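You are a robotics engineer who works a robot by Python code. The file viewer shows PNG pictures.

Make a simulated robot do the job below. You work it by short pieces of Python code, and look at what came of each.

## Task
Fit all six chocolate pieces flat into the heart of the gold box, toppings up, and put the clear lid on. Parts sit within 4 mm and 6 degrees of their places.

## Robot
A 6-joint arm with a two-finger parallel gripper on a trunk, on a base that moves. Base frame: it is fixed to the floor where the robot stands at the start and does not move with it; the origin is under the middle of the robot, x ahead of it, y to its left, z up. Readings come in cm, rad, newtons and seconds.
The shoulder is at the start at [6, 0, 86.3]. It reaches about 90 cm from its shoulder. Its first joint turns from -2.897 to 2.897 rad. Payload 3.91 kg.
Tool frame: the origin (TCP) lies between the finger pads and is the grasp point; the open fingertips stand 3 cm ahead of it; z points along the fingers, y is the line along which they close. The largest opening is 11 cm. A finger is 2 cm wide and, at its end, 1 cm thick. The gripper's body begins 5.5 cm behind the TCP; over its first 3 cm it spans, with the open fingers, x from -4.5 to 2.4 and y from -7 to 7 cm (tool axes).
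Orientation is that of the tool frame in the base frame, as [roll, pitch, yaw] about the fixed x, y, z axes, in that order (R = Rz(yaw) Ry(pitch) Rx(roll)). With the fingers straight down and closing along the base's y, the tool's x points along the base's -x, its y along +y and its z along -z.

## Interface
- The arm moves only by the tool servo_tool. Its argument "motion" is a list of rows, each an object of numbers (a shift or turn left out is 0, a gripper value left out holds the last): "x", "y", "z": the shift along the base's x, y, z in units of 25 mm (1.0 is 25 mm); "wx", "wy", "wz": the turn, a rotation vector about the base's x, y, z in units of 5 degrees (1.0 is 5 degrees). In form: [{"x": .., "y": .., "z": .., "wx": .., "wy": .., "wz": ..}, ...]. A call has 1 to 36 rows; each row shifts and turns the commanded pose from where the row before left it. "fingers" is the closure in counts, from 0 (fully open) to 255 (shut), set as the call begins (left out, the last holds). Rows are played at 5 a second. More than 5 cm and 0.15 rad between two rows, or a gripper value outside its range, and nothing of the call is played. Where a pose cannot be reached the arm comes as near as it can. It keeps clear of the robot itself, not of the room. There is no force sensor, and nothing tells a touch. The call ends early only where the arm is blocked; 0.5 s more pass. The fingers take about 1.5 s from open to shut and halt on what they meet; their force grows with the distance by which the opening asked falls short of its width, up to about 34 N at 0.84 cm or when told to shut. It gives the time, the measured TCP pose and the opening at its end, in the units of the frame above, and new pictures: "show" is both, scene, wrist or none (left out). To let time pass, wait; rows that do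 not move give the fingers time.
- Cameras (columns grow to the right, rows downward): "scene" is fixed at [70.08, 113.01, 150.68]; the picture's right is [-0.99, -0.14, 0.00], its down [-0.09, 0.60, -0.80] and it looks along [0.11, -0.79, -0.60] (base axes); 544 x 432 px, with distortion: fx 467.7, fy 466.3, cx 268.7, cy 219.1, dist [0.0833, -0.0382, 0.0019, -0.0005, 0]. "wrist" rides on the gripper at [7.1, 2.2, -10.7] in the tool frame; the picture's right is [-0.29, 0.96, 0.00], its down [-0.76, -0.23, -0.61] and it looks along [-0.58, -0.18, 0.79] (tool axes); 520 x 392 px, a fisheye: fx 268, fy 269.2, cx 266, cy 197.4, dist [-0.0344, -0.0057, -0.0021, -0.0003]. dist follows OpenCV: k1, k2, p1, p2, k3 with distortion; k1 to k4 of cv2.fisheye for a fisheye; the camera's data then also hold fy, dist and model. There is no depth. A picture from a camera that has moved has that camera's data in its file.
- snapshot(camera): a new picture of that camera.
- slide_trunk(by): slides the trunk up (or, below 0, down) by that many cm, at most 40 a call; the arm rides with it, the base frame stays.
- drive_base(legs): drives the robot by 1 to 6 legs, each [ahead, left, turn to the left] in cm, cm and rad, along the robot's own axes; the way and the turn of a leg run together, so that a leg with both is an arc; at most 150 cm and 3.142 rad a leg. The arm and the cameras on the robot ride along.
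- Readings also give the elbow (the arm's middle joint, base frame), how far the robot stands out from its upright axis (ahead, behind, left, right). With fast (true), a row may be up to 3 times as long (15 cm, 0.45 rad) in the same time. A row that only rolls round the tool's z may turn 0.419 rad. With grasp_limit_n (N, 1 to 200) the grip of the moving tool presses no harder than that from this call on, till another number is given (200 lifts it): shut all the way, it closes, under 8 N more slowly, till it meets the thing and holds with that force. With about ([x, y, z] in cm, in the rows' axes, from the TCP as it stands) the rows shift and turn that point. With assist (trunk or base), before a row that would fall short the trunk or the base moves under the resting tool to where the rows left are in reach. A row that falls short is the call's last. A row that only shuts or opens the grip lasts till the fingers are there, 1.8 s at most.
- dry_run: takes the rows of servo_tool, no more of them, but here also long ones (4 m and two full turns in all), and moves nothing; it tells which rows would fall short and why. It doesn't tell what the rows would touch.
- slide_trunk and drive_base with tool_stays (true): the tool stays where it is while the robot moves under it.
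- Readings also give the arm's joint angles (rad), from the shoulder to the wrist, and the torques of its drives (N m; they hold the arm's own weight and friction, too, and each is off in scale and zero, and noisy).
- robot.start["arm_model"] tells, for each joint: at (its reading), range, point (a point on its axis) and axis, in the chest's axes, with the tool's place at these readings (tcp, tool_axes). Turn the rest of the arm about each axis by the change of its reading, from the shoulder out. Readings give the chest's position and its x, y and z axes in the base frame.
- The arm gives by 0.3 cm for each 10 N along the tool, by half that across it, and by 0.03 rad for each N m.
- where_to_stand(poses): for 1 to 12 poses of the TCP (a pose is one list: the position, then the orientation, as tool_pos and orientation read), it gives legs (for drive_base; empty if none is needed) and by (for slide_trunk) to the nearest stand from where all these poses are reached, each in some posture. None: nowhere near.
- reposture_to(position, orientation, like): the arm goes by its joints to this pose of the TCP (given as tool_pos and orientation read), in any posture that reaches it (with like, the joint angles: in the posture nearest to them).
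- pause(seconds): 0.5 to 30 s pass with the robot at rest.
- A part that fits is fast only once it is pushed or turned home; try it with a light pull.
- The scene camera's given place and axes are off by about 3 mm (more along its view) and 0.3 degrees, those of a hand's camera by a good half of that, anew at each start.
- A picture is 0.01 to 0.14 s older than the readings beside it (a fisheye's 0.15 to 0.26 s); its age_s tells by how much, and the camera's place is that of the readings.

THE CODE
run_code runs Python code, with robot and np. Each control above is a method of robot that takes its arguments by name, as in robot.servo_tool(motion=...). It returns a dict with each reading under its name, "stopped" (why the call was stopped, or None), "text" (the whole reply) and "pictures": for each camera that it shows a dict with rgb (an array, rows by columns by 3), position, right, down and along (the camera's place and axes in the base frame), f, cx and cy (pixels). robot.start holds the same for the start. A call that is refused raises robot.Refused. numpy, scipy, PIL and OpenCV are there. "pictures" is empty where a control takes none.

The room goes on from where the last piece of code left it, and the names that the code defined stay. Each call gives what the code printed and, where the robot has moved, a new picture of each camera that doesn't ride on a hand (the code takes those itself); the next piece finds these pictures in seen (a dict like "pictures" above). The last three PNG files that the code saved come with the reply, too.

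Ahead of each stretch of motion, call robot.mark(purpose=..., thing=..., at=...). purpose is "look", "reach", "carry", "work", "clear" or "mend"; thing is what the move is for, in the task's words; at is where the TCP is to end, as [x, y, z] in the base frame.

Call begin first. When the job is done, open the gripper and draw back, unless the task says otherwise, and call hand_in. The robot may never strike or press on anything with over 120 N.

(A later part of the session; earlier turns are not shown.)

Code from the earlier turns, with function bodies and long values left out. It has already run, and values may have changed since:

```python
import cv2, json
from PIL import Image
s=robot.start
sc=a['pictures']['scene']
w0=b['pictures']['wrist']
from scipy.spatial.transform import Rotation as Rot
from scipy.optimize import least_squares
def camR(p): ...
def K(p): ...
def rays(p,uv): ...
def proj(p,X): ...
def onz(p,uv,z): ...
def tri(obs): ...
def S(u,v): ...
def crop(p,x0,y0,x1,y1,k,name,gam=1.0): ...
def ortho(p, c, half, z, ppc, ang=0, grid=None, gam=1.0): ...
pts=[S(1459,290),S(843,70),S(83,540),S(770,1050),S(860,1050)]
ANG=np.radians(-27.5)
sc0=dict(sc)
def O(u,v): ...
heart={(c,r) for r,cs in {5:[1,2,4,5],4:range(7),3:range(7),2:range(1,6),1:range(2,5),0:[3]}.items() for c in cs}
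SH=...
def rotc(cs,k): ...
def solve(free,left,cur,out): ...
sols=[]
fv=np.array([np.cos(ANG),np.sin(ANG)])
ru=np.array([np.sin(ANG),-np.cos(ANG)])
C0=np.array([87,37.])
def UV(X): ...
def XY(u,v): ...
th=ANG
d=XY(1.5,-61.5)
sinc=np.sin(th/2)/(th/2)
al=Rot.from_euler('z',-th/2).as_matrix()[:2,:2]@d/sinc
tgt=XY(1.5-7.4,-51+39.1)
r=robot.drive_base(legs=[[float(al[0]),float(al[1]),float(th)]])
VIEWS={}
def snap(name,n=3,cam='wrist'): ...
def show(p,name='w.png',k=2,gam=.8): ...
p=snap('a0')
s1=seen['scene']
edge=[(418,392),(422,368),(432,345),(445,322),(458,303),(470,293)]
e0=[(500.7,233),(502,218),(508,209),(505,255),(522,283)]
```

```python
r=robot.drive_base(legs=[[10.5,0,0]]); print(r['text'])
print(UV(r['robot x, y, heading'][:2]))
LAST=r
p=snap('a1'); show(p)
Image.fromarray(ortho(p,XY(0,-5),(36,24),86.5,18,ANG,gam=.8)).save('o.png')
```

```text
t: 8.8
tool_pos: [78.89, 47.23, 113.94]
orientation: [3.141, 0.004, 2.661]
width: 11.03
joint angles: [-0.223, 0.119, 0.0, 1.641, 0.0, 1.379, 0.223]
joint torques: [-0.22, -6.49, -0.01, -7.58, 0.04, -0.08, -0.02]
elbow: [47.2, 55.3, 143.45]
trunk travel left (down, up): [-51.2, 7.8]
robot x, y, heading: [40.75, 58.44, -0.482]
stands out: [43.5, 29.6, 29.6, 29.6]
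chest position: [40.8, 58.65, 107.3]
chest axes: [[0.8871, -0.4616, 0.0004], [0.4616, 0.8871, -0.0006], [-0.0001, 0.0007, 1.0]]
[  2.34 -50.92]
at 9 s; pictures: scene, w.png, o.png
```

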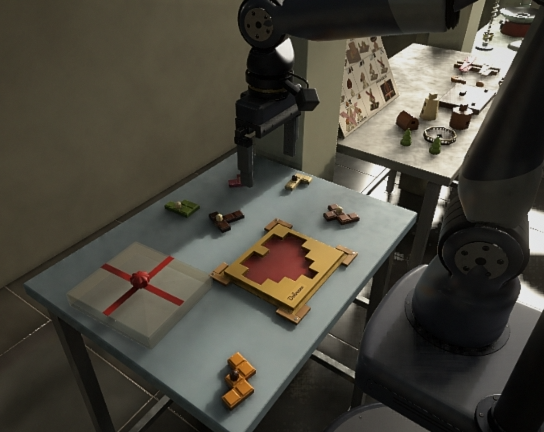

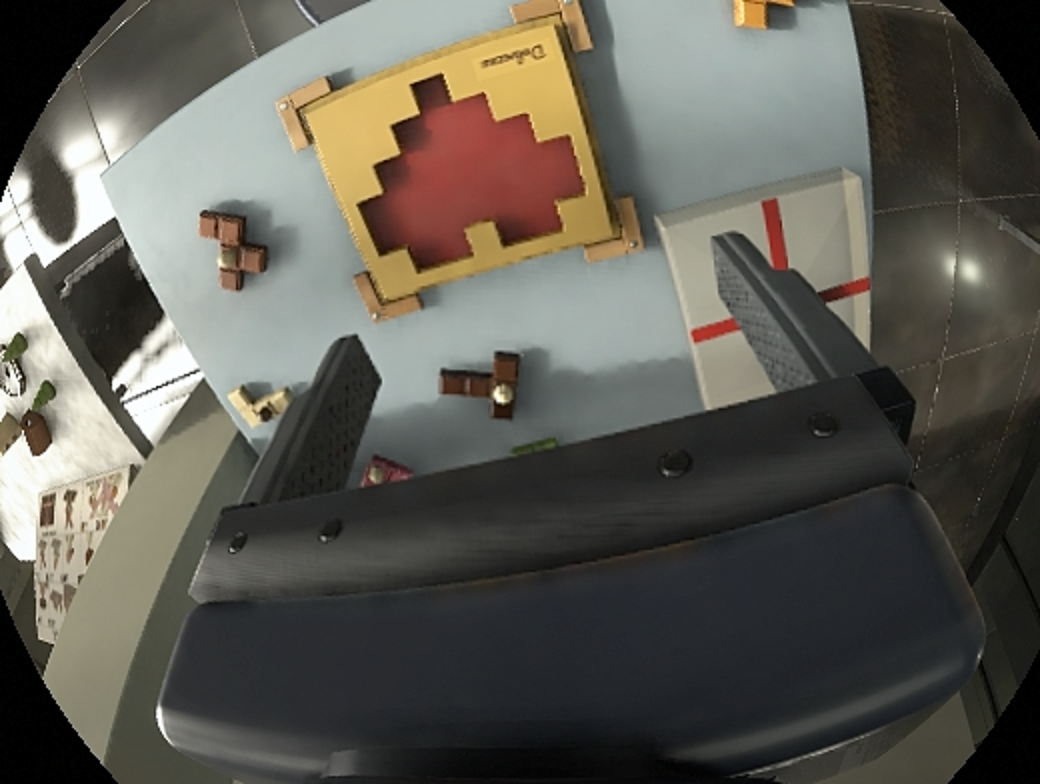

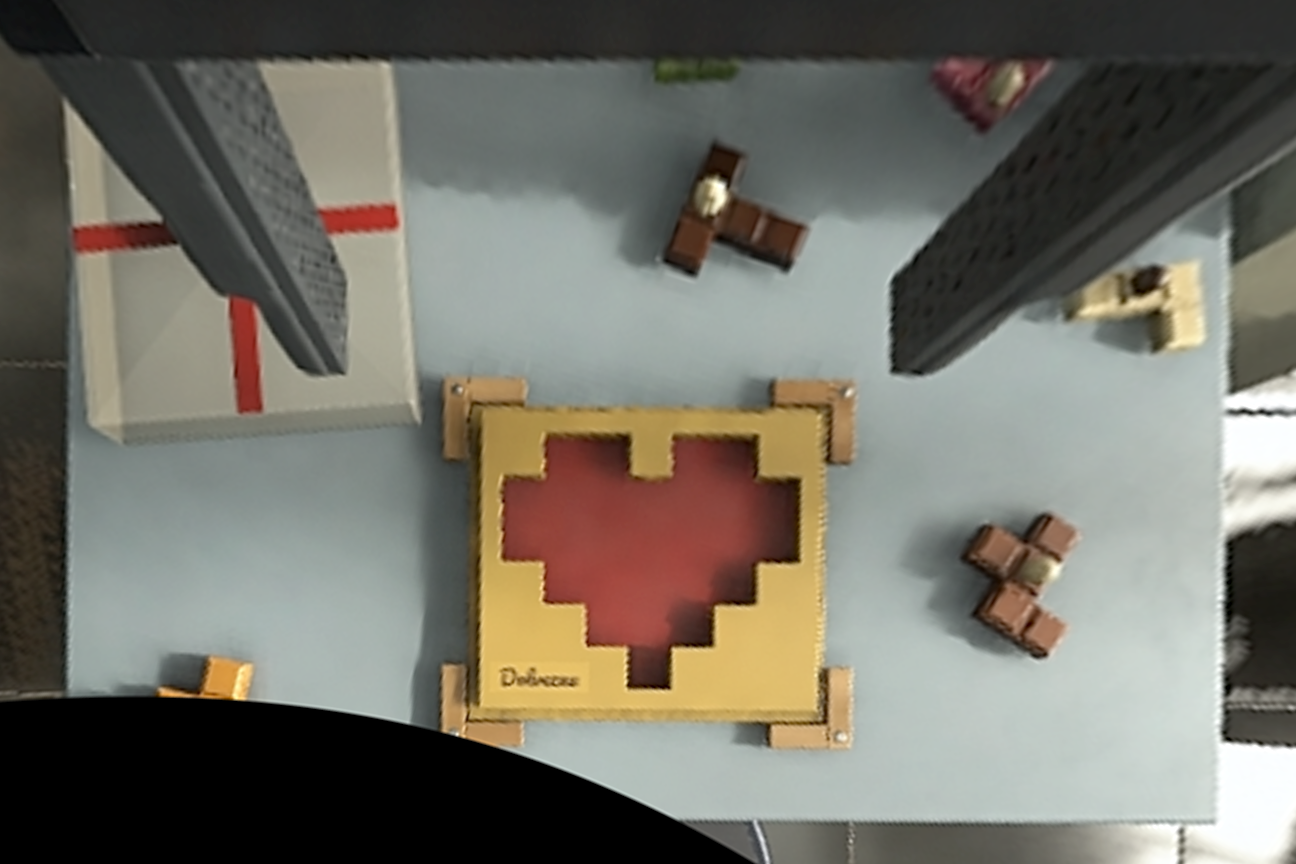

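```python
from scipy.ndimage import map_coordinates, gaussian_filter1d
VIEWS['a1']['tool']=LAST
def T_of(pos,rpy):
    T=np.eye(4);T[:3,:3]=Rot.from_euler('xyz',rpy).as_matrix();T[:3,3]=pos;return T
def Tcam(p):
    T=np.eye(4);T[:3,:3]=camR(p);T[:3,3]=p['position'];return T
def withT(p,T):
    q=dict(p);q['position']=T[:3,3].copy();q['right'],q['down'],q['along']=T[:3,0],T[:3,1],T[:3,2];return q
def dT(x):
    T=np.eye(4);T[:3,:3]=Rot.from_rotvec(x[3:6]).as_matrix();T[:3,3]=x[:3];return T
np.set_printoptions(precision=3)
M0=np.linalg.inv(T_of(s['tool_pos'],s['orientation']))@Tcam(w0)
M1=np.linalg.inv(T_of(LAST['tool_pos'],LAST['orientation']))@Tcam(VIEWS['a1'])
print(M0,M1,sep='\n')
def outline(cells,cell,g):
    # boundary segments of a polyomino (cells centred on integers), grown outward by g
    cs=set(cells);E={}
    for x,y in cs:
        for (dx,dy),a,b in (((0,-1),(-1,-1),(1,-1)),((1,0),(1,-1),(1,1)),((0,1),(1,1),(-1,1)),((-1,0),(-1,1),(-1,-1))):
            if (x+dx,y+dy) not in cs: E[(2*x+a[0],2*y+a[1])]=(2*x+b[0],2*y+b[1])
    st=min(E);P=[st]
    while E[P[-1]]!=st: P.append(E[P[-1]])
    P=np.array(P,float)/2;out=[]
    for i in range(len(P)):
        d0=P[i]-P[i-1];d1=P[(i+1)%len(P)]-P[i]
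        if np.allclose(d0,d1): continue
        n=np.array([d0[1],-d0[0]])+np.array([d1[1],-d1[0]])
        out.append(P[i]*cell+g*n)
    return np.array(out)
HC=[(c-3,r-3) for c,r in heart]   # origin: cell (3,3)
def place2(P,x,y,a,z):
    # local x = right, local y = forward (direction a)
    f=np.array([np.cos(a),np.sin(a)]);r=np.array([np.sin(a),-np.cos(a)])
    P=np.array(P,float).reshape(-1,2)
    return np.c_[np.array([x,y])+P[:,:1]*r+P[:,1:2]*f,np.full(len(P),z)]
def samples(poly,n_per_cm=2.5,margin=.3):
    out=[]
    for i in range(len(poly)):
        L=np.linalg.norm(poly[(i+1)%len(poly)]-poly[i]);n=max(2,int(L*n_per_cm))
        for t in np.linspace(margin/L,1-margin/L,n): out.append((i,t))
    a=np.array(out);return a[:,0].astype(int),a[:,1]
def ptsat(P3,i,t): return P3[i]*(1-t[:,None])+P3[(i+1)%len(P3)]*t[:,None]
def findedges(p,img,P3,i,t,rng=3,sign=1,minG=6):
    # polygon is counter-clockwise from above; normal outward. sign=+1: img rises outward
    X=ptsat(P3,i,t);D=P3[(i+1)%len(P3)]-P3[i];D/=np.linalg.norm(D,axis=1)[:,None]
    N=np.c_[D[:,1],-D[:,0],0*D[:,0]]
    q=proj(p,X);tg=proj(p,X+.05*D)-q;tg/=np.linalg.norm(tg,axis=1)[:,None]
    n=np.c_[tg[:,1],-tg[:,0]];n*=np.sign(((proj(p,X+.05*N)-q)*n).sum(1))[:,None]
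    ss=np.arange(-rng-1,rng+1.01,.1)
    prof=0
    for o in (-.7,0,.7):
        c=q[:,None]+ss[None,:,None]*n[:,None]+o*tg[:,None]
        prof=prof+map_coordinates(img,[c[...,1],c[...,0]],order=3,mode='nearest')/3
    g=gaussian_filter1d(prof,4,axis=1,order=1,mode='nearest')*10
    g=np.abs(g) if sign==0 else g*sign
    g=g[:,10:-10];s2=ss[10:-10];k=g.argmax(1);G=g.max(1)
    ok=(G>minG)&(k>0)&(k<len(s2)-1)&(q[:,0]>3)&(q[:,0]<img.shape[1]-4)&(q[:,1]>3)&(q[:,1]<img.shape[0]-4)
    return q+s2[k][:,None]*n,n,ok,G
def draw(p,polys,box,k,name,gam=.8,pts=None):
    x0,y0,x1,y1=box
    im=(255*(p['rgb']/255.)**gam).astype(np.uint8)[y0:y1,x0:x1]
    im=cv2.resize(im,None,fx=k,fy=k,interpolation=cv2.INTER_CUBIC)
    for P3,col in polys:
        Q=np.concatenate([np.linspace(P3[j],P3[(j+1)%len(P3)],8) for j in range(len(P3))])
        q=(proj(p,Q)-[x0,y0]+.5)*k-.5
        cv2.polylines(im,[np.round(q*16).astype(np.int32)],False,col,1,cv2.LINE_AA,4)
    if pts is not None:
        for q in (pts-[x0,y0]+.5)*k-.5: cv2.circle(im,tuple(np.round(q).astype(int)),2,(255,0,255),-1)
    if name: Image.fromarray(im).save(name)
    return im
VIEWS['sc']=sc0
def fit_view(p,bx,its=(5,3,2),prior=(1,.02)):
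    img=p['rgb'][...,1].astype(float);x=np.array(bx,float)
    mk=lambda x:place2(outline(HC,x[4],x[5]),x[0],x[1],x[2],x[3])
    i,t=samples(outline(HC,x[4],x[5]))
    for rng in its:
        e,n,ok,G=findedges(p,img,mk(x),i,t,rng)
        def f(y):
            xx=x.copy();xx[[0,1,2,4,5]]=y
            return ((proj(p,ptsat(mk(xx),i,t))-e)*n).sum(1)[ok]
        o=least_squares(f,x[[0,1,2,4,5]],loss='soft_l1',f_scale=.3);x[[0,1,2,4,5]]=o.x
    return x,(i[ok],t[ok],e[ok],n[ok]),np.std(o.fun)
OBS={}
for nm,(u,v) in {'a0':(.3,-10.9),'a1':(.1,-11.1),'sc':(.1,-10.6)}.items():
    x,ob,sd=fit_view(VIEWS[nm],[*XY(u,v),ANG,86.5,2.35,0.03]);OBS[nm]=ob
    print(nm,UV(x[:2]),np.degrees(x[2]),x[3:],sd,len(ob[0]))
    if nm=='a1': draw(VIEWS[nm],[(place2(outline(HC,x[4],x[5]),*x[:4]),(0,255,255))],(130,0,330,170),6,'d.png',pts=ob[2])
```

```text
[[ -0.291  -0.758  -0.583   7.22 ]
 [  0.957  -0.231  -0.177   2.383]
 [ -0.     -0.61    0.793 -10.696]
 [  0.      0.      0.      1.   ]]
[[ -0.289  -0.76   -0.582   7.106]
 [  0.957  -0.23   -0.176   2.166]
 [  0.     -0.608   0.794 -10.577]
 [  0.      0.      0.      1.   ]]
a0 [  0.355 -11.005] -28.002918008682148 [86.5   2.35  0.04] 0.19749045408204963 145
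a1 [  0.157 -11.024] -27.993485275753248 [86.5    2.355  0.046] 0.18457087961913496 145
sc [ -0.038 -10.162] -27.667522443753008 [86.5    2.383  0.034] 0.10287484885312345 145
at 9 s; pictures: d.png
```

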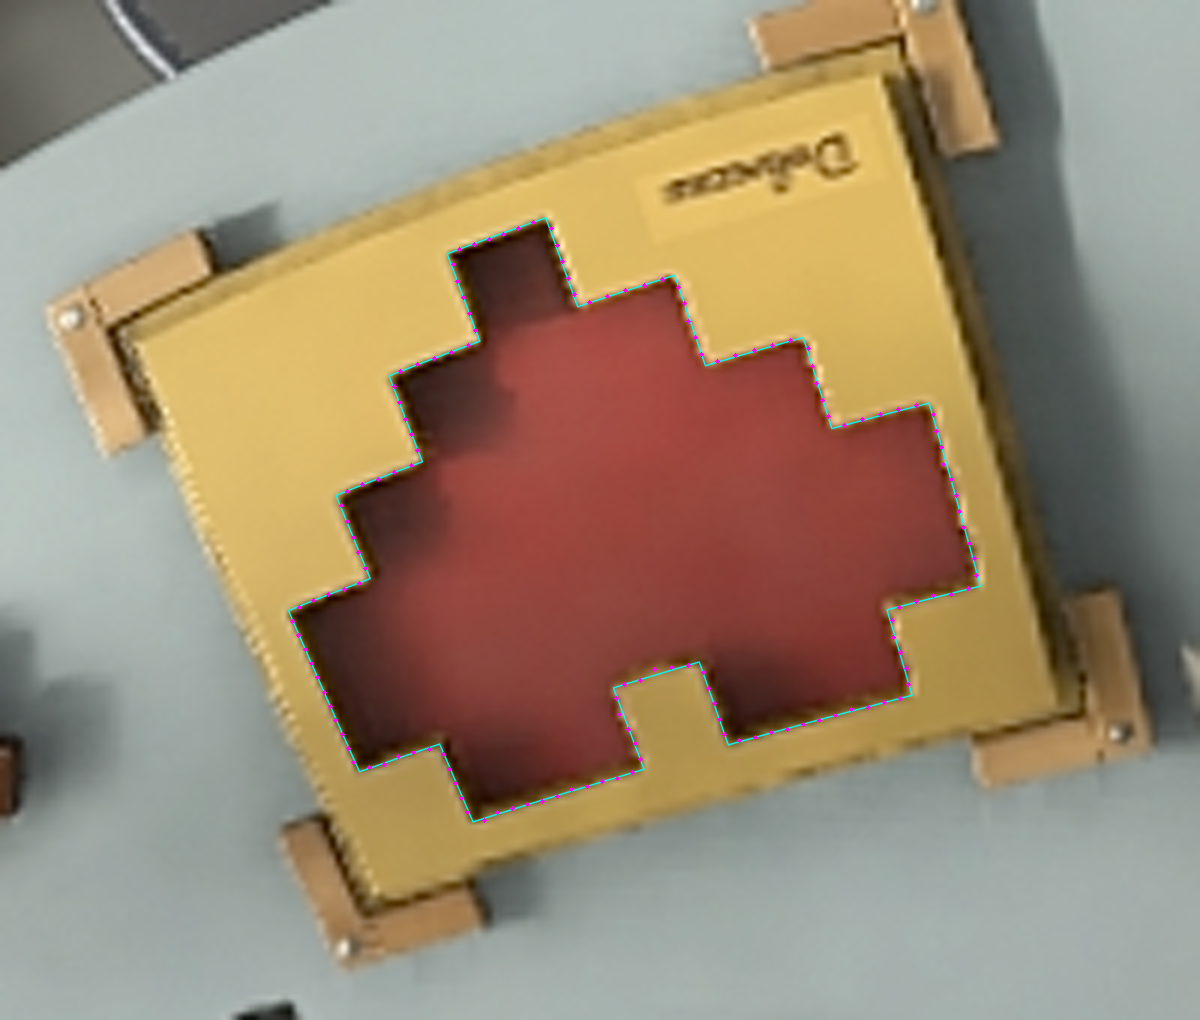

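```python
p=VIEWS['a1']
q=robot.snapshot(camera='wrist')['pictures']['wrist'];print(q['position'],p['position'])
Mn=(M0+M1)/2; Mn[:3,3]=[7.1,2.2,-10.7]
u_,_,vt=np.linalg.svd(Mn[:3,:3]);Mn[:3,:3]=u_@vt
pt=withT(p,Mn)
pt['rgb']=np.mean([VIEWS['a1']['rgb'],VIEWS['a0']['rgb'],VIEWS['a1']['rgb']],0).astype(np.uint8)
pt['rgb']=p['rgb']
def finger(w,s): return [(np.array([[1,s*w/2,3],[-1,s*w/2,3],[-1,s*w/2,-3],[1,s*w/2,-3]]),(0,255,255)),(np.array([[1,s*w/2,3],[-1,s*w/2,3],[-1,s*(w/2+1),3],[1,s*(w/2+1),3]]),(255,255,0))]
a=draw(pt,finger(11,-1),(110,150,210,260),7,None,.5);b=draw(pt,finger(11,1),(335,100,435,210),7,None,.5)
Image.fromarray(np.hstack([a,b])).save('d.png')
crop(VIEWS['a1'],80,90,280,250,6,'w.png',.7)
crop(seen['scene'],200,0,400,200,5,'sc.png',.5)
```

```text
[ 73.55  52.45 124.49] [ 73.55  52.45 124.49]
at 9 s; pictures: d.png, w.png, sc.png
```

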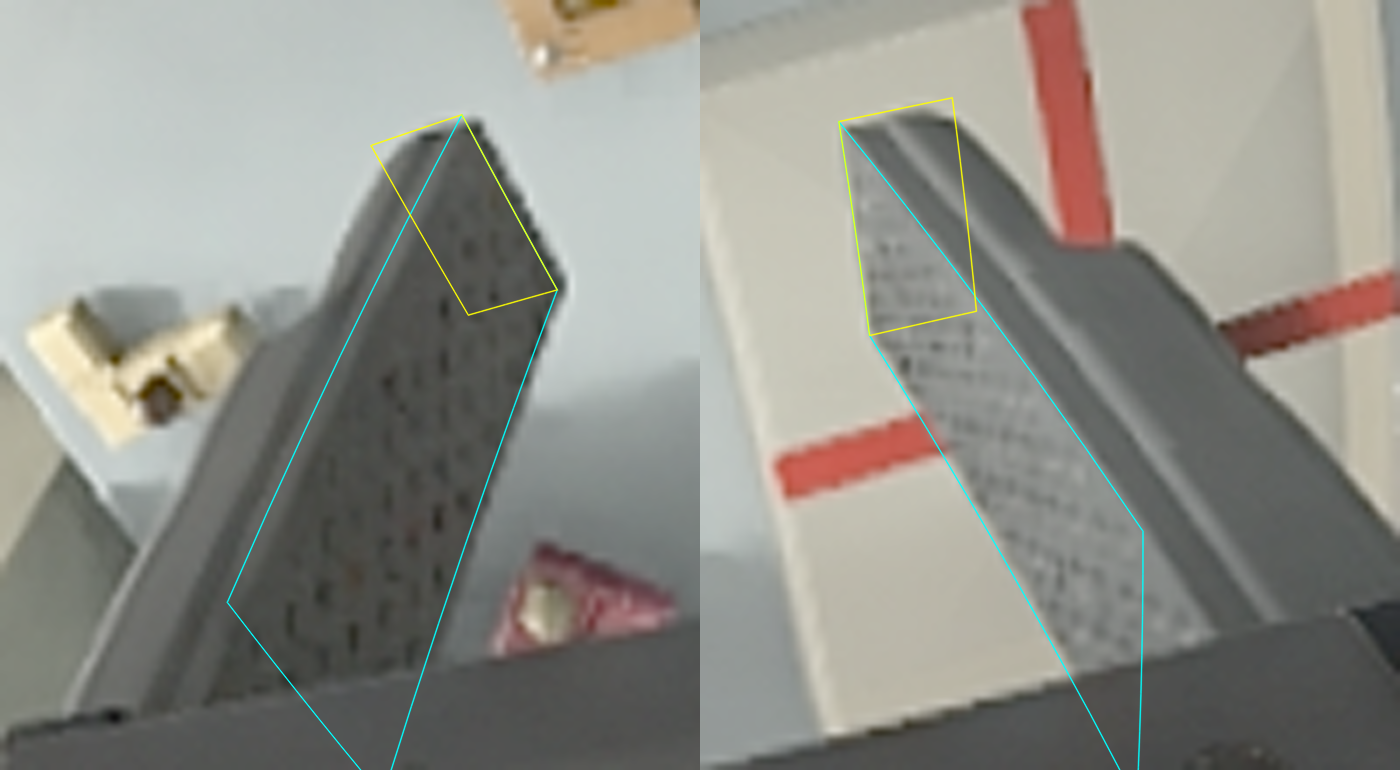

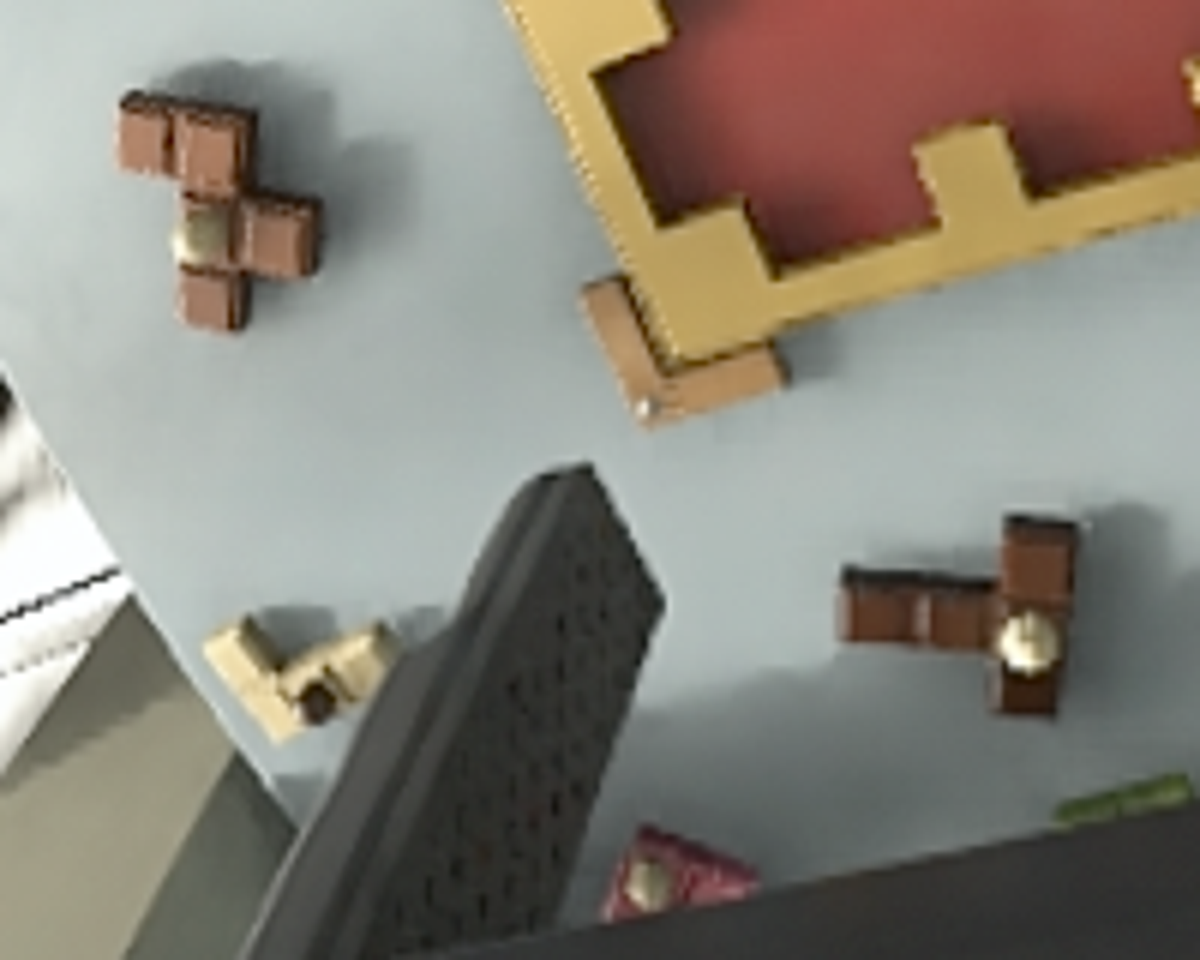

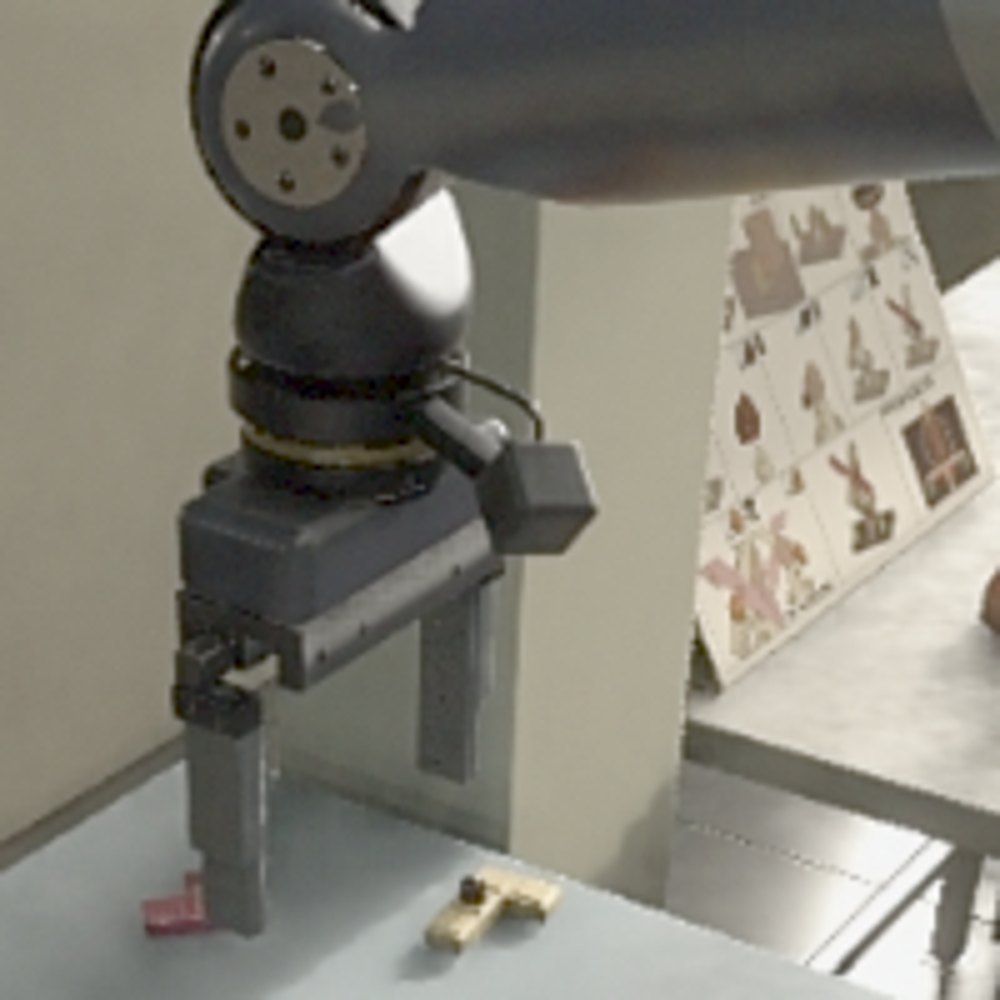

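```python
def toolT(p): return Tcam(p)@np.linalg.inv(Mn)
def psi_of(R): return np.degrees((np.arctan2(-R[1,0],-R[0,0])-ANG+np.pi)%(2*np.pi)-np.pi)
def rep(T):
    return 'uv %s z %.3f psi %.2f tilt(u,v) %s'%(UV(T[:3,3]),T[2,3],psi_of(T[:3,:3]),np.degrees([T[:2,2]@ru,T[:2,2]@fv]))
def rT(r): return T_of(r['tool_pos'],r['orientation'])
print(rep(rT(LAST)),rep(toolT(VIEWS['a1'])),sep='\n')
Ta,Tb=rT(LAST),toolT(VIEWS['a1'])
CMD=np.array([*UV((Ta[:3,3]+Tb[:3,3])/2),(Ta[2,3]+Tb[2,3])/2,(psi_of(Ta[:3,:3])+psi_of(Tb[:3,:3]))/2])  # u,v,z,psi
def cnt(w): return int(round(255*(1-w/11)))
def path(way,vmax=4.0,wmax=8.0,amax=1.6,start=None,blend=3.0):
    # way: list of (u,v,z,psi); rounded corners, eased speed; returns poses per row
    P=[np.array(CMD if start is None else start,float)]+[np.array(w,float) for w in way]
    sc_=np.array([1,1,1,vmax/wmax])
    L=lambda d:max(np.linalg.norm(d[:3]),abs(d[3])*sc_[3])
    D=[P[0]]
    for j in range(1,len(P)-1):
        a,b=P[j-1]-P[j],P[j+1]-P[j]
        A=P[j]+a*min(.5,blend/L(a));B=P[j]+b*min(.5,blend/L(b))
        for t in np.linspace(0,1,9): D.append((1-t)**2*A+2*t*(1-t)*P[j]+t*t*B)
    D.append(P[-1]);D=np.array(D)
    sl=np.r_[0,np.cumsum([L(d)+1e-9 for d in np.diff(D,axis=0)])]
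    for n in range(1,60):
        k=np.arange(n);v=np.minimum(np.minimum((k+.6)*amax,(n-k-.6)*amax),vmax)
        if v.sum()>=sl[-1]: break
    ss=np.cumsum(v)/v.sum()*sl[-1]
    return np.stack([np.interp(ss,sl,D[:,j]) for j in range(4)],1)
def rows_of(Q,start=None):
    prev=np.array(CMD if start is None else start,float);rows=[]
    for q in Q:
        d=q-prev;xy=d[0]*ru+d[1]*fv;prev=q
        rows.append({'x':float(xy[0]/2.5),'y':float(xy[1]/2.5),'z':float(d[2]/2.5),'wz':float(d[3]/5)})
    return rows
def mark(purpose,thing,q): robot.mark(purpose=purpose,thing=thing,at=[*map(float,XY(q[0],q[1])),float(q[2])])
LOG=[]
def go(way,width=None,pre=0,post=0,dry=False,limit=None,**kw):
    global CMD,LAST
    Q=path(way,**kw) if way else np.zeros((0,4))
    rows=[{'x':0.}]*pre+rows_of(Q)+[{'x':0.}]*post
    if dry: print(len(rows),robot.dry_run(motion=rows)['text']);return
    a={}
    if width is not None: a['fingers']=cnt(width)
    if limit is not None: a['grasp_limit_n']=limit
    r=robot.servo_tool(motion=rows,**a);LAST=r
    if len(Q): CMD=Q[-1].copy()
    LOG.append((CMD.copy(),r))
    print('rows',len(rows),'stopped',r['stopped'],'t',r['t'],'width',r['width'],'\n cmd',CMD,'\n got',rep(rT(r)),'\n q',r['joint angles'],'tau',r['joint torques'],'chest z',r['chest position'][2])
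    if r['stopped']: print(r['text'])
    return r
def look(name,n=4):
    p=snap(name,n);p['cmd']=CMD.copy();p['tool']=LAST;print(' cam->tool',rep(toolT(p)));return p
tg=(-26.2,-20.2,97.5,81)
go([tg],dry=True)
mark('reach','orange chocolate piece',tg)
go([tg],width=3.4)
p=look('W1');show(p)
```

```text
uv [ -5.329 -11.917] z 113.940 psi -0.04 tilt(u,v) [-0.034  0.229]
uv [ -5.302 -11.931] z 113.811 psi 0.02 tilt(u,v) [-0.032  0.177]
13 every row is in reach
rows 13 stopped None t 12.3 width 3.36 
 cmd [-26.2 -20.2  97.5  81. ] 
 got uv [-26.102 -20.07 ] z 97.640 psi 80.88 tilt(u,v) [-0.062 -0.024] 
 q [-0.853, 0.449, 0.0, 1.791, 0.0, 0.901, -0.562] tau [-0.76, -11.76, -0.12, -5.09, 0.05, 0.0, 0.04] chest z 107.21
 cam->tool uv [-26.226 -20.242] z 97.472 psi 81.00 tilt(u,v) [ 0.062 -0.012]
at 12 s; pictures: scene, w.png
```

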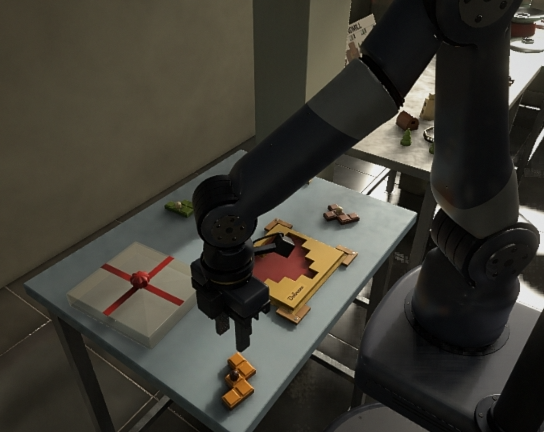

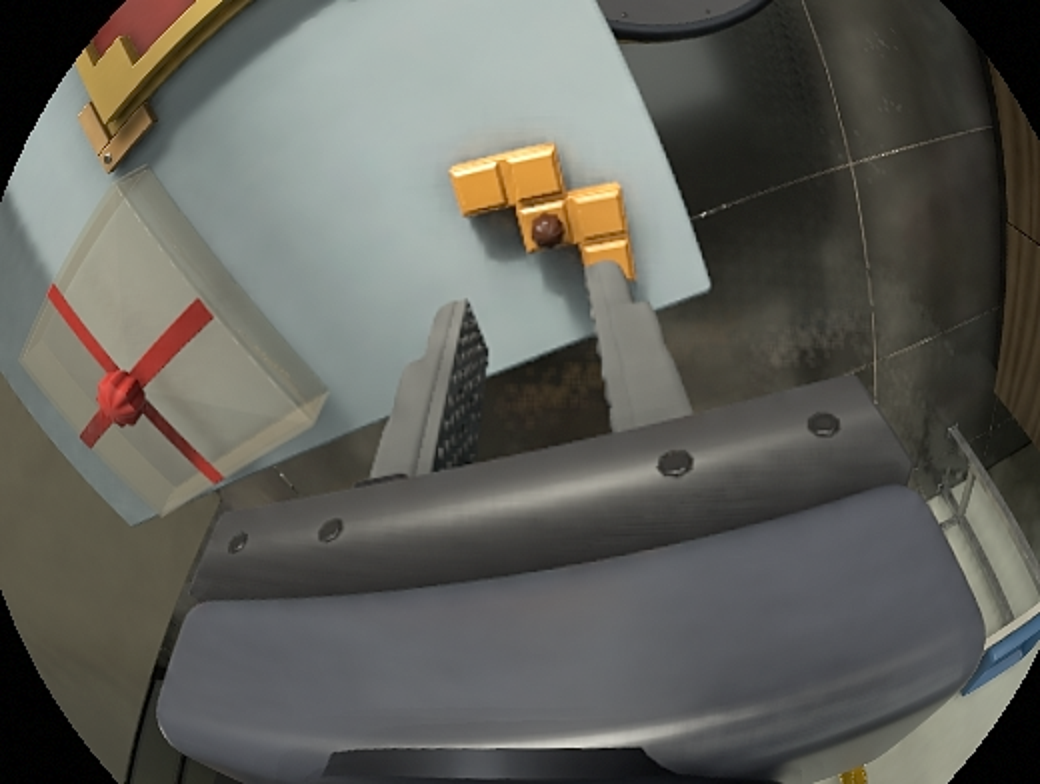

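```python
crop(VIEWS['W1'],215,60,335,160,10,'w.png',1)
a=draw(sc0,[],(212,345,266,415),12,None,.7);b=draw(VIEWS['a0'],[],(372,22,428,92),12,None,.9)
Image.fromarray(np.hstack([a,b])).save('d.png')
```

```text
at 12 s; pictures: w.png, d.png
```

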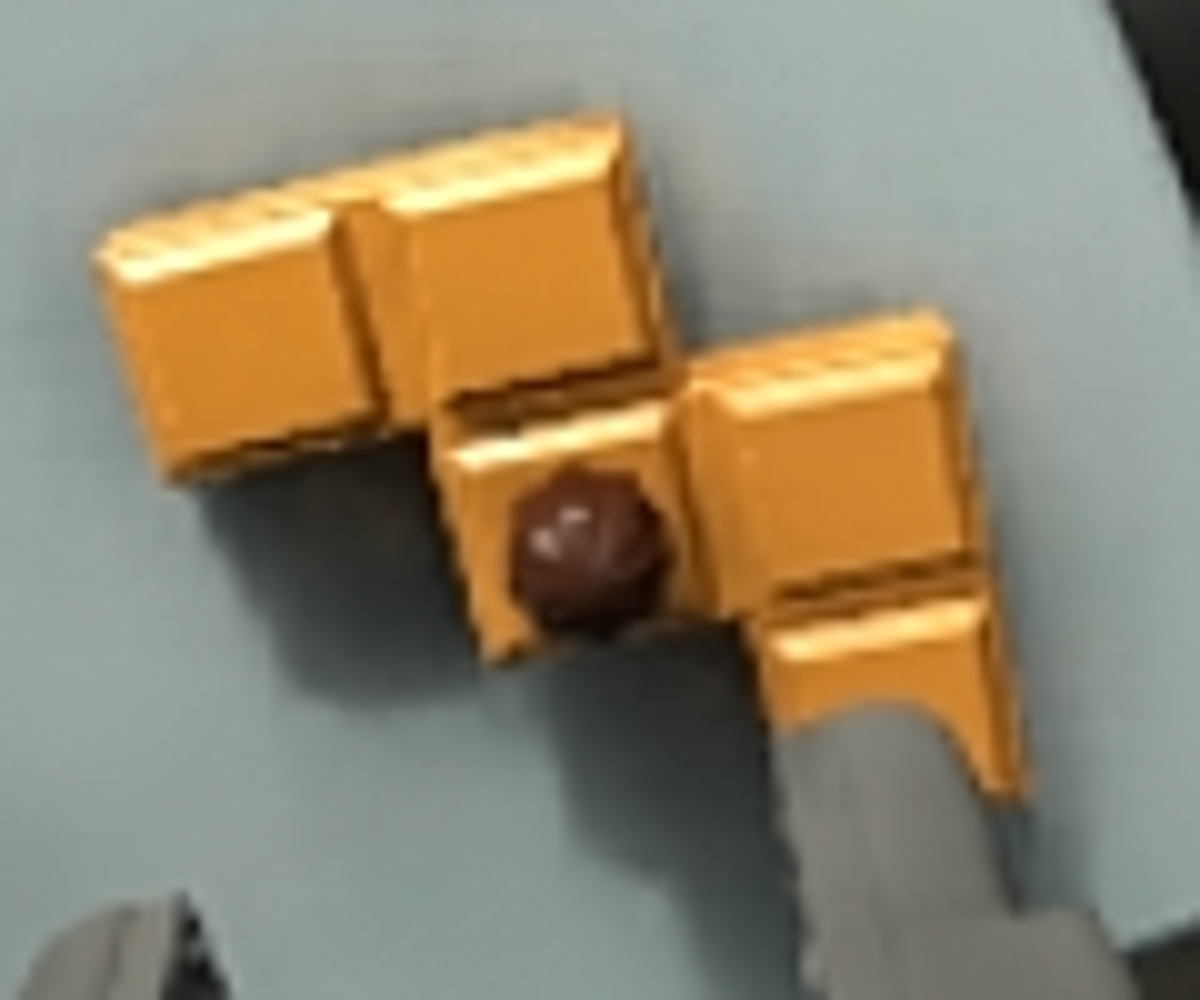

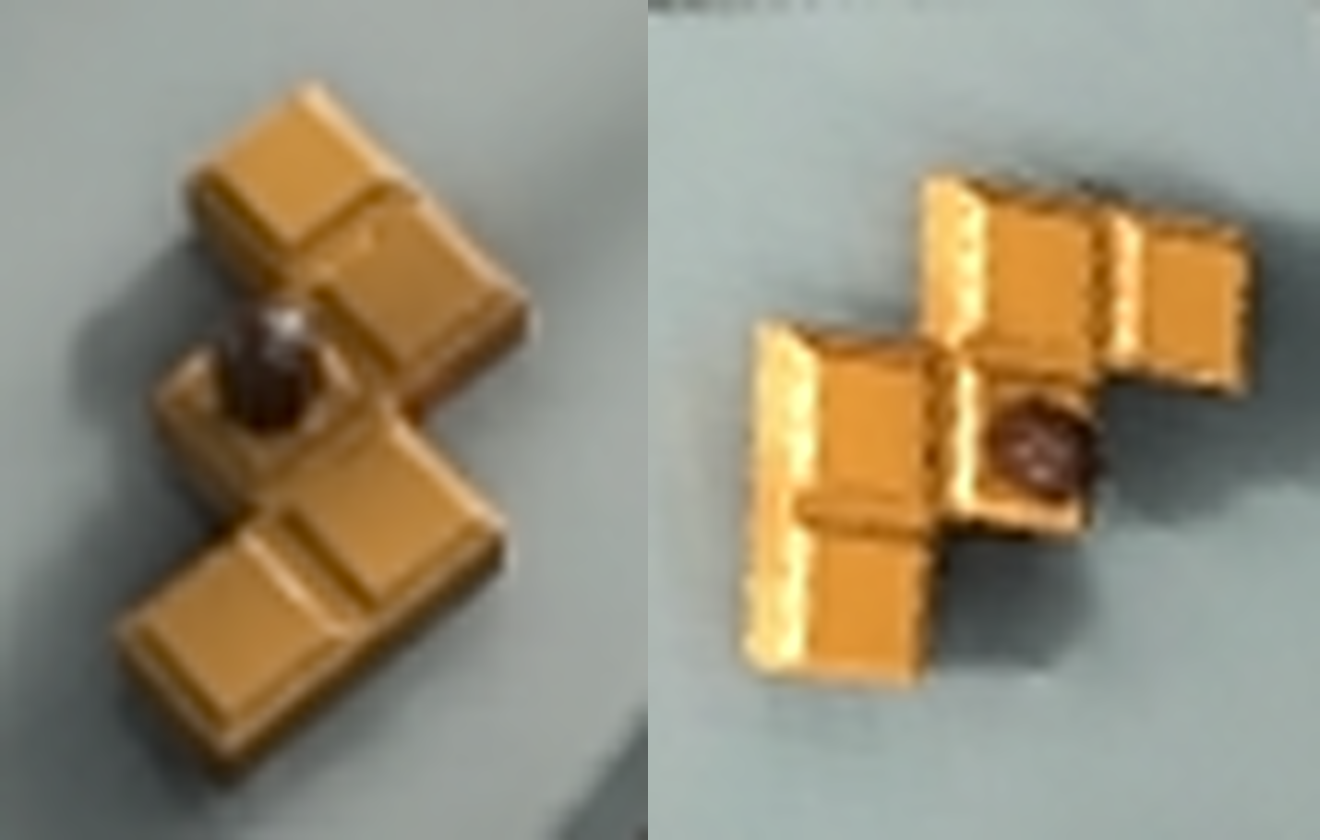

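```python
def avgT(Ts):
    T=np.eye(4);T[:3,3]=np.mean([t[:3,3] for t in Ts],0);T[:3,:3]=Rot.from_matrix([t[:3,:3] for t in Ts]).mean().as_matrix();return T
def cmdT(c): return T_of([*XY(c[0],c[1]),c[2]],[np.pi,0,np.pi+ANG+np.radians(c[3])])
def nomtool(p):
    Ts=[toolT(p)]
    if 'tool' in p: Ts.append(rT(p['tool']))
    return avgT(Ts)
VIEWS['a0']['tool']={'tool_pos':[69.77,51.94,113.87],'orientation':[3.141,0.002,2.661]}
def fingermask(p,w,Mc):
    m=np.zeros((392*4,520*4),np.uint8);pt=withT(p,Mc)
    def hull(P):
        q=(proj(pt,P)+.5)*4-.5;cv2.fillConvexPoly(m,cv2.convexHull(np.round(q).astype(np.int32)),255)
    for s_ in(-1,1):
        for z0,z1,t in((3.05,0.8,1.1),(1.0,-2,1.5),(-2,-5.5,1.6)):
            hull([[x,s_*(w/2+y),z] for x in(-1.08,1.08) for y in(-.05,t) for z in(z0,z1)])
    cv2.fillPoly(m,[(np.array([[95,300],[106,252],[250,221],[430,184],[458,196],[458,236],[494,310],[480,392],[80,392]])*4).astype(np.int32)],255)
    return m
def prismmask(p,Pb,Pt,m=None):
    if m is None: m=np.zeros((p['rgb'].shape[0]*4,p['rgb'].shape[1]*4),np.uint8)
    def fp(P):
        Q=np.concatenate([np.linspace(P[j],P[(j+1)%len(P)],5) for j in range(len(P))])
        cv2.fillPoly(m,[np.round(((proj(p,Q)+.5)*4-.5)*8).astype(np.int32)],255,cv2.LINE_8,3)
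    fp(Pb);fp(Pt)
    for j in range(len(Pb)):
        k=(j+1)%len(Pb);fp(np.array([Pb[j],Pb[k],Pt[k],Pt[j]]))
    return m
def inmask(m,q):
    c=np.round((q+.5)*4-.5).astype(int);c[:,0]=c[:,0].clip(0,m.shape[1]-1);c[:,1]=c[:,1].clip(0,m.shape[0]-1);return m[c[:,1],c[:,0]]>0
CIRC=np.c_[np.cos(np.arange(16)*np.pi/8),np.sin(np.arange(16)*np.pi/8)]
def piece_obs(p,img,name,x,y,a,zb,h,cell,g,rng,fm=None,sign=-1,minG=5):
    P=outline(SH[name],cell,g);i,t=samples(P,4,.3)
    Pb,Pt=place2(P,x,y,a,zb),place2(P,x,y,a,zb+h)
    D=Pb[(i+1)%len(P)]-Pb[i];N=np.c_[D[:,1],-D[:,0],0*D[:,0]]
    top=((p['position']-ptsat(Pb,i,t))*N).sum(1)<0
    m=prismmask(p,Pb,Pt)
    prismmask(p,place2(CIRC*.8,x,y,a,zb+h),place2(CIRC*.7,x,y,a,zb+h+1.7),m)
    eb,nb,okb,_=findedges(p,img,Pb,i,t,rng,sign,minG);et,nt,okt,_=findedges(p,img,Pt,i,t,rng,sign,minG)
    e=np.where(top[:,None],et,eb);n=np.where(top[:,None],nt,nb);ok=np.where(top,okt,okb)
    q=proj(p,np.where(top[:,None],ptsat(Pt,i,t),ptsat(Pb,i,t)))
    ok&=~inmask(m,q+n*.8)&~inmask(m,q+n*2.5)
    if fm is not None: ok&=~inmask(fm,q)&~inmask(fm,q+3*n)&~inmask(fm,q-3*n)
    return i[ok],t[ok],top[ok],e[ok],n[ok]
def piece_res(p,ob,name,x,y,a,zb,h,cell,g):
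    i,t,top,e,n=ob;X=ptsat(place2(outline(SH[name],cell,g),x,y,a,zb),i,t);X[:,2]+=top*h
    return ((proj(p,X)-e)*n).sum(1)
def chroma(p): 
    f=p['rgb'].astype(float);return f[...,0]-f[...,2]
for nm in('W1','a0','sc'):
    p=VIEWS[nm];fm=fingermask(p,3.4 if nm=='W1' else 11,Mn) if nm!='sc' else None
    x=np.array([*XY(*{'W1':(-26.2,-20.3),'a0':(-26.3,-20.3),'sc':(-26.4,-19.4)}[nm]),ANG+np.radians(-9),2.35,-.05,.9])
    zb=84.5
    for rng in(5,3,2,2):
        ob=piece_obs(p,chroma(p),'W',x[0],x[1],x[2],zb,x[5],x[3],x[4],rng,fm)
        o=least_squares(lambda x:np.r_[piece_res(p,ob,'W',x[0],x[1],x[2],zb,x[5],x[3],x[4]),(x[5]-.9)/.3],x,loss='soft_l1',f_scale=.3);x=o.x
    print(nm,UV(x[:2]),np.degrees(x[2]-ANG),x[3:],np.std(o.fun),len(o.fun))
    P=outline(SH['W'],x[3],x[4])
    if nm!='a0': draw(p,[(place2(P,*x[:3],zb),(0,255,255)),(place2(P,*x[:3],zb+x[5]),(0,0,255))],{'W1':(215,60,335,160),'sc':(212,345,266,415)}[nm],10,nm+'.png',pts=ob[3])
```

```text
W1 [-22.058 -21.603] -12.61307235778876 [ 2.418 -0.039  0.9  ] 0.0 1
a0 [-26.682 -20.298] -12.743660571323499 [ 2.409 -0.078  0.878] 0.14926427289521094 103
sc [-26.308 -19.488] -12.47685553064772 [ 2.355 -0.24   1.026] 0.4746811459414521 62
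at 12 s; pictures: W1.png, sc.png
```

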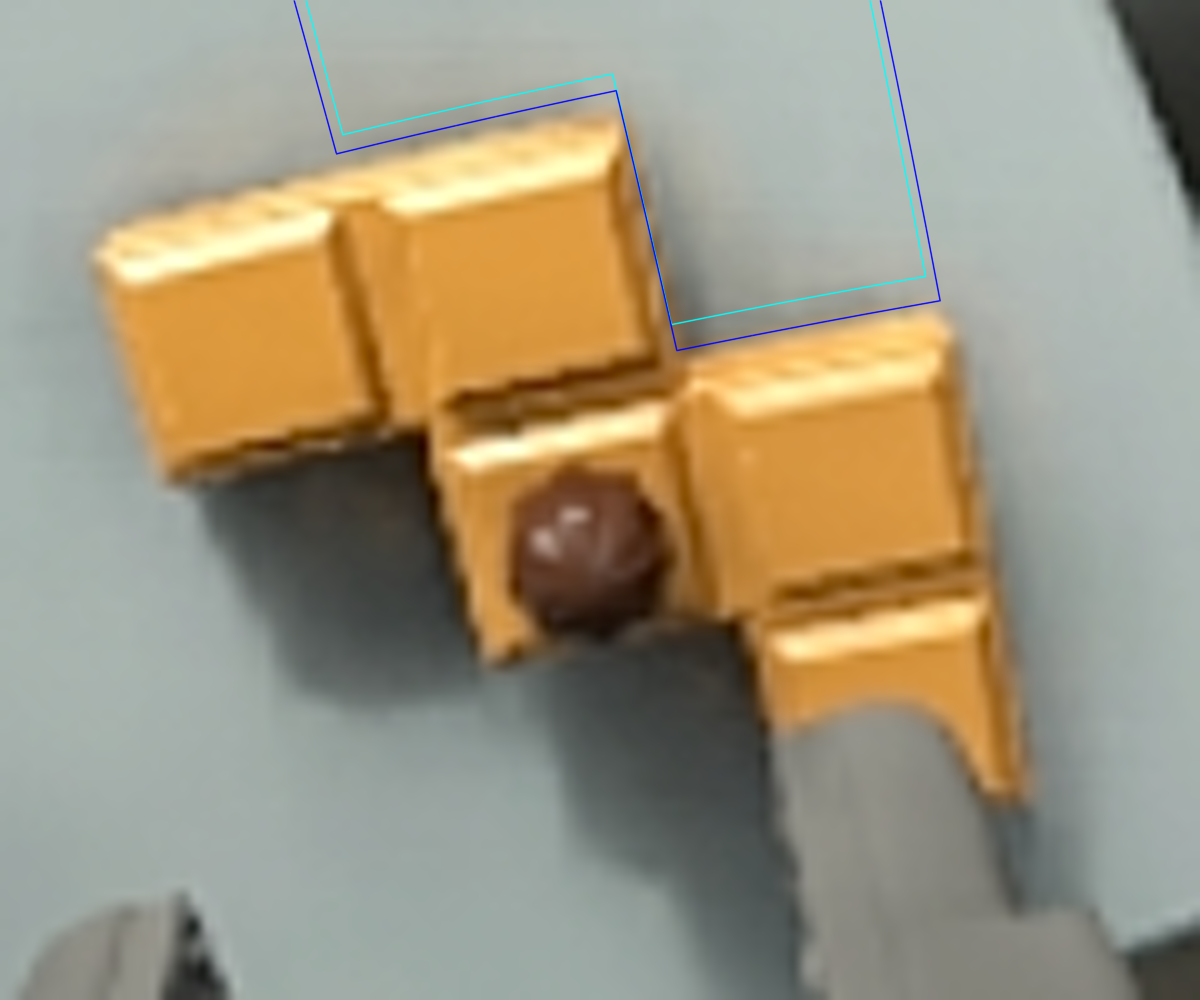

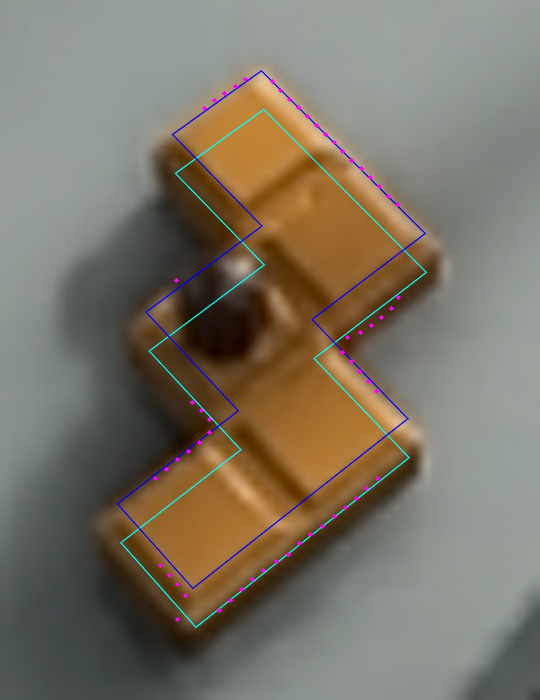

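```python
def px(u,v,box,k): return ((u+.5)/k-.5+box[0],(v+.5)/k-.5+box[1])
p=VIEWS['W1']
print(UV(onz(p,[px(575,535,(215,60),10)],85.6)))
def sat(p):
    f=p['rgb'].astype(float);return 200*(f[...,0]-f[...,2])/(f[...,0]+f[...,2]+40)
PO={}
for nm in('W1','a0','sc'):
    p=VIEWS[nm];fm=fingermask(p,3.4 if nm=='W1' else 11,Mn) if nm!='sc' else None
    c=UV(onz(p,[px(575,535,(215,60),10)],85.6))[0] if nm=='W1' else {'a0':(-26.68,-20.3),'sc':(-26.3,-19.5)}[nm]
    x=np.array([*XY(*c),ANG+np.radians(-12.7),2.38,-.07,.9])
    zb=84.5
    for rng in(3,2,2):
        ob=piece_obs(p,chroma(p) if nm!='sc' else sat(p),'W',x[0],x[1],x[2],zb,x[5],x[3],x[4],rng,fm)
        o=least_squares(lambda x:np.r_[piece_res(p,ob,'W',x[0],x[1],x[2],zb,x[5],x[3],x[4]),(x[5]-.9)/.3],x,loss='soft_l1',f_scale=.3);x=o.x
    PO[nm]=ob
    print(nm,UV(x[:2]),np.degrees(x[2]-ANG),x[3:],np.std(o.fun),len(o.fun))
    P=outline(SH['W'],x[3],x[4])
    if nm!='a0': draw(p,[(place2(P,*x[:3],zb),(0,255,255)),(place2(P,*x[:3],zb+x[5]),(0,0,255))],{'W1':(215,60,335,160),'sc':(212,345,266,415)}[nm],10,nm+'.png',pts=ob[3])
pt=withT(VIEWS['W1'],Mn)
draw(pt,finger(3.4,-1)+finger(3.4,1),(195,115,335,215),9,'d.png',.7);
```

```text
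[[-26.968 -20.521]]
W1 [-27.038 -20.571] -12.834114859964258 [ 2.434 -0.053  0.562] 0.5064971402058775 94
a0 [-26.682 -20.298] -12.738738725694668 [ 2.408 -0.077  0.88 ] 0.15073180863745414 103
sc [-26.829 -19.708] -13.252256931499671 [ 2.308 -0.294  1.77 ] 0.5227127175778598 75
at 12 s; pictures: W1.png, sc.png, d.png
```

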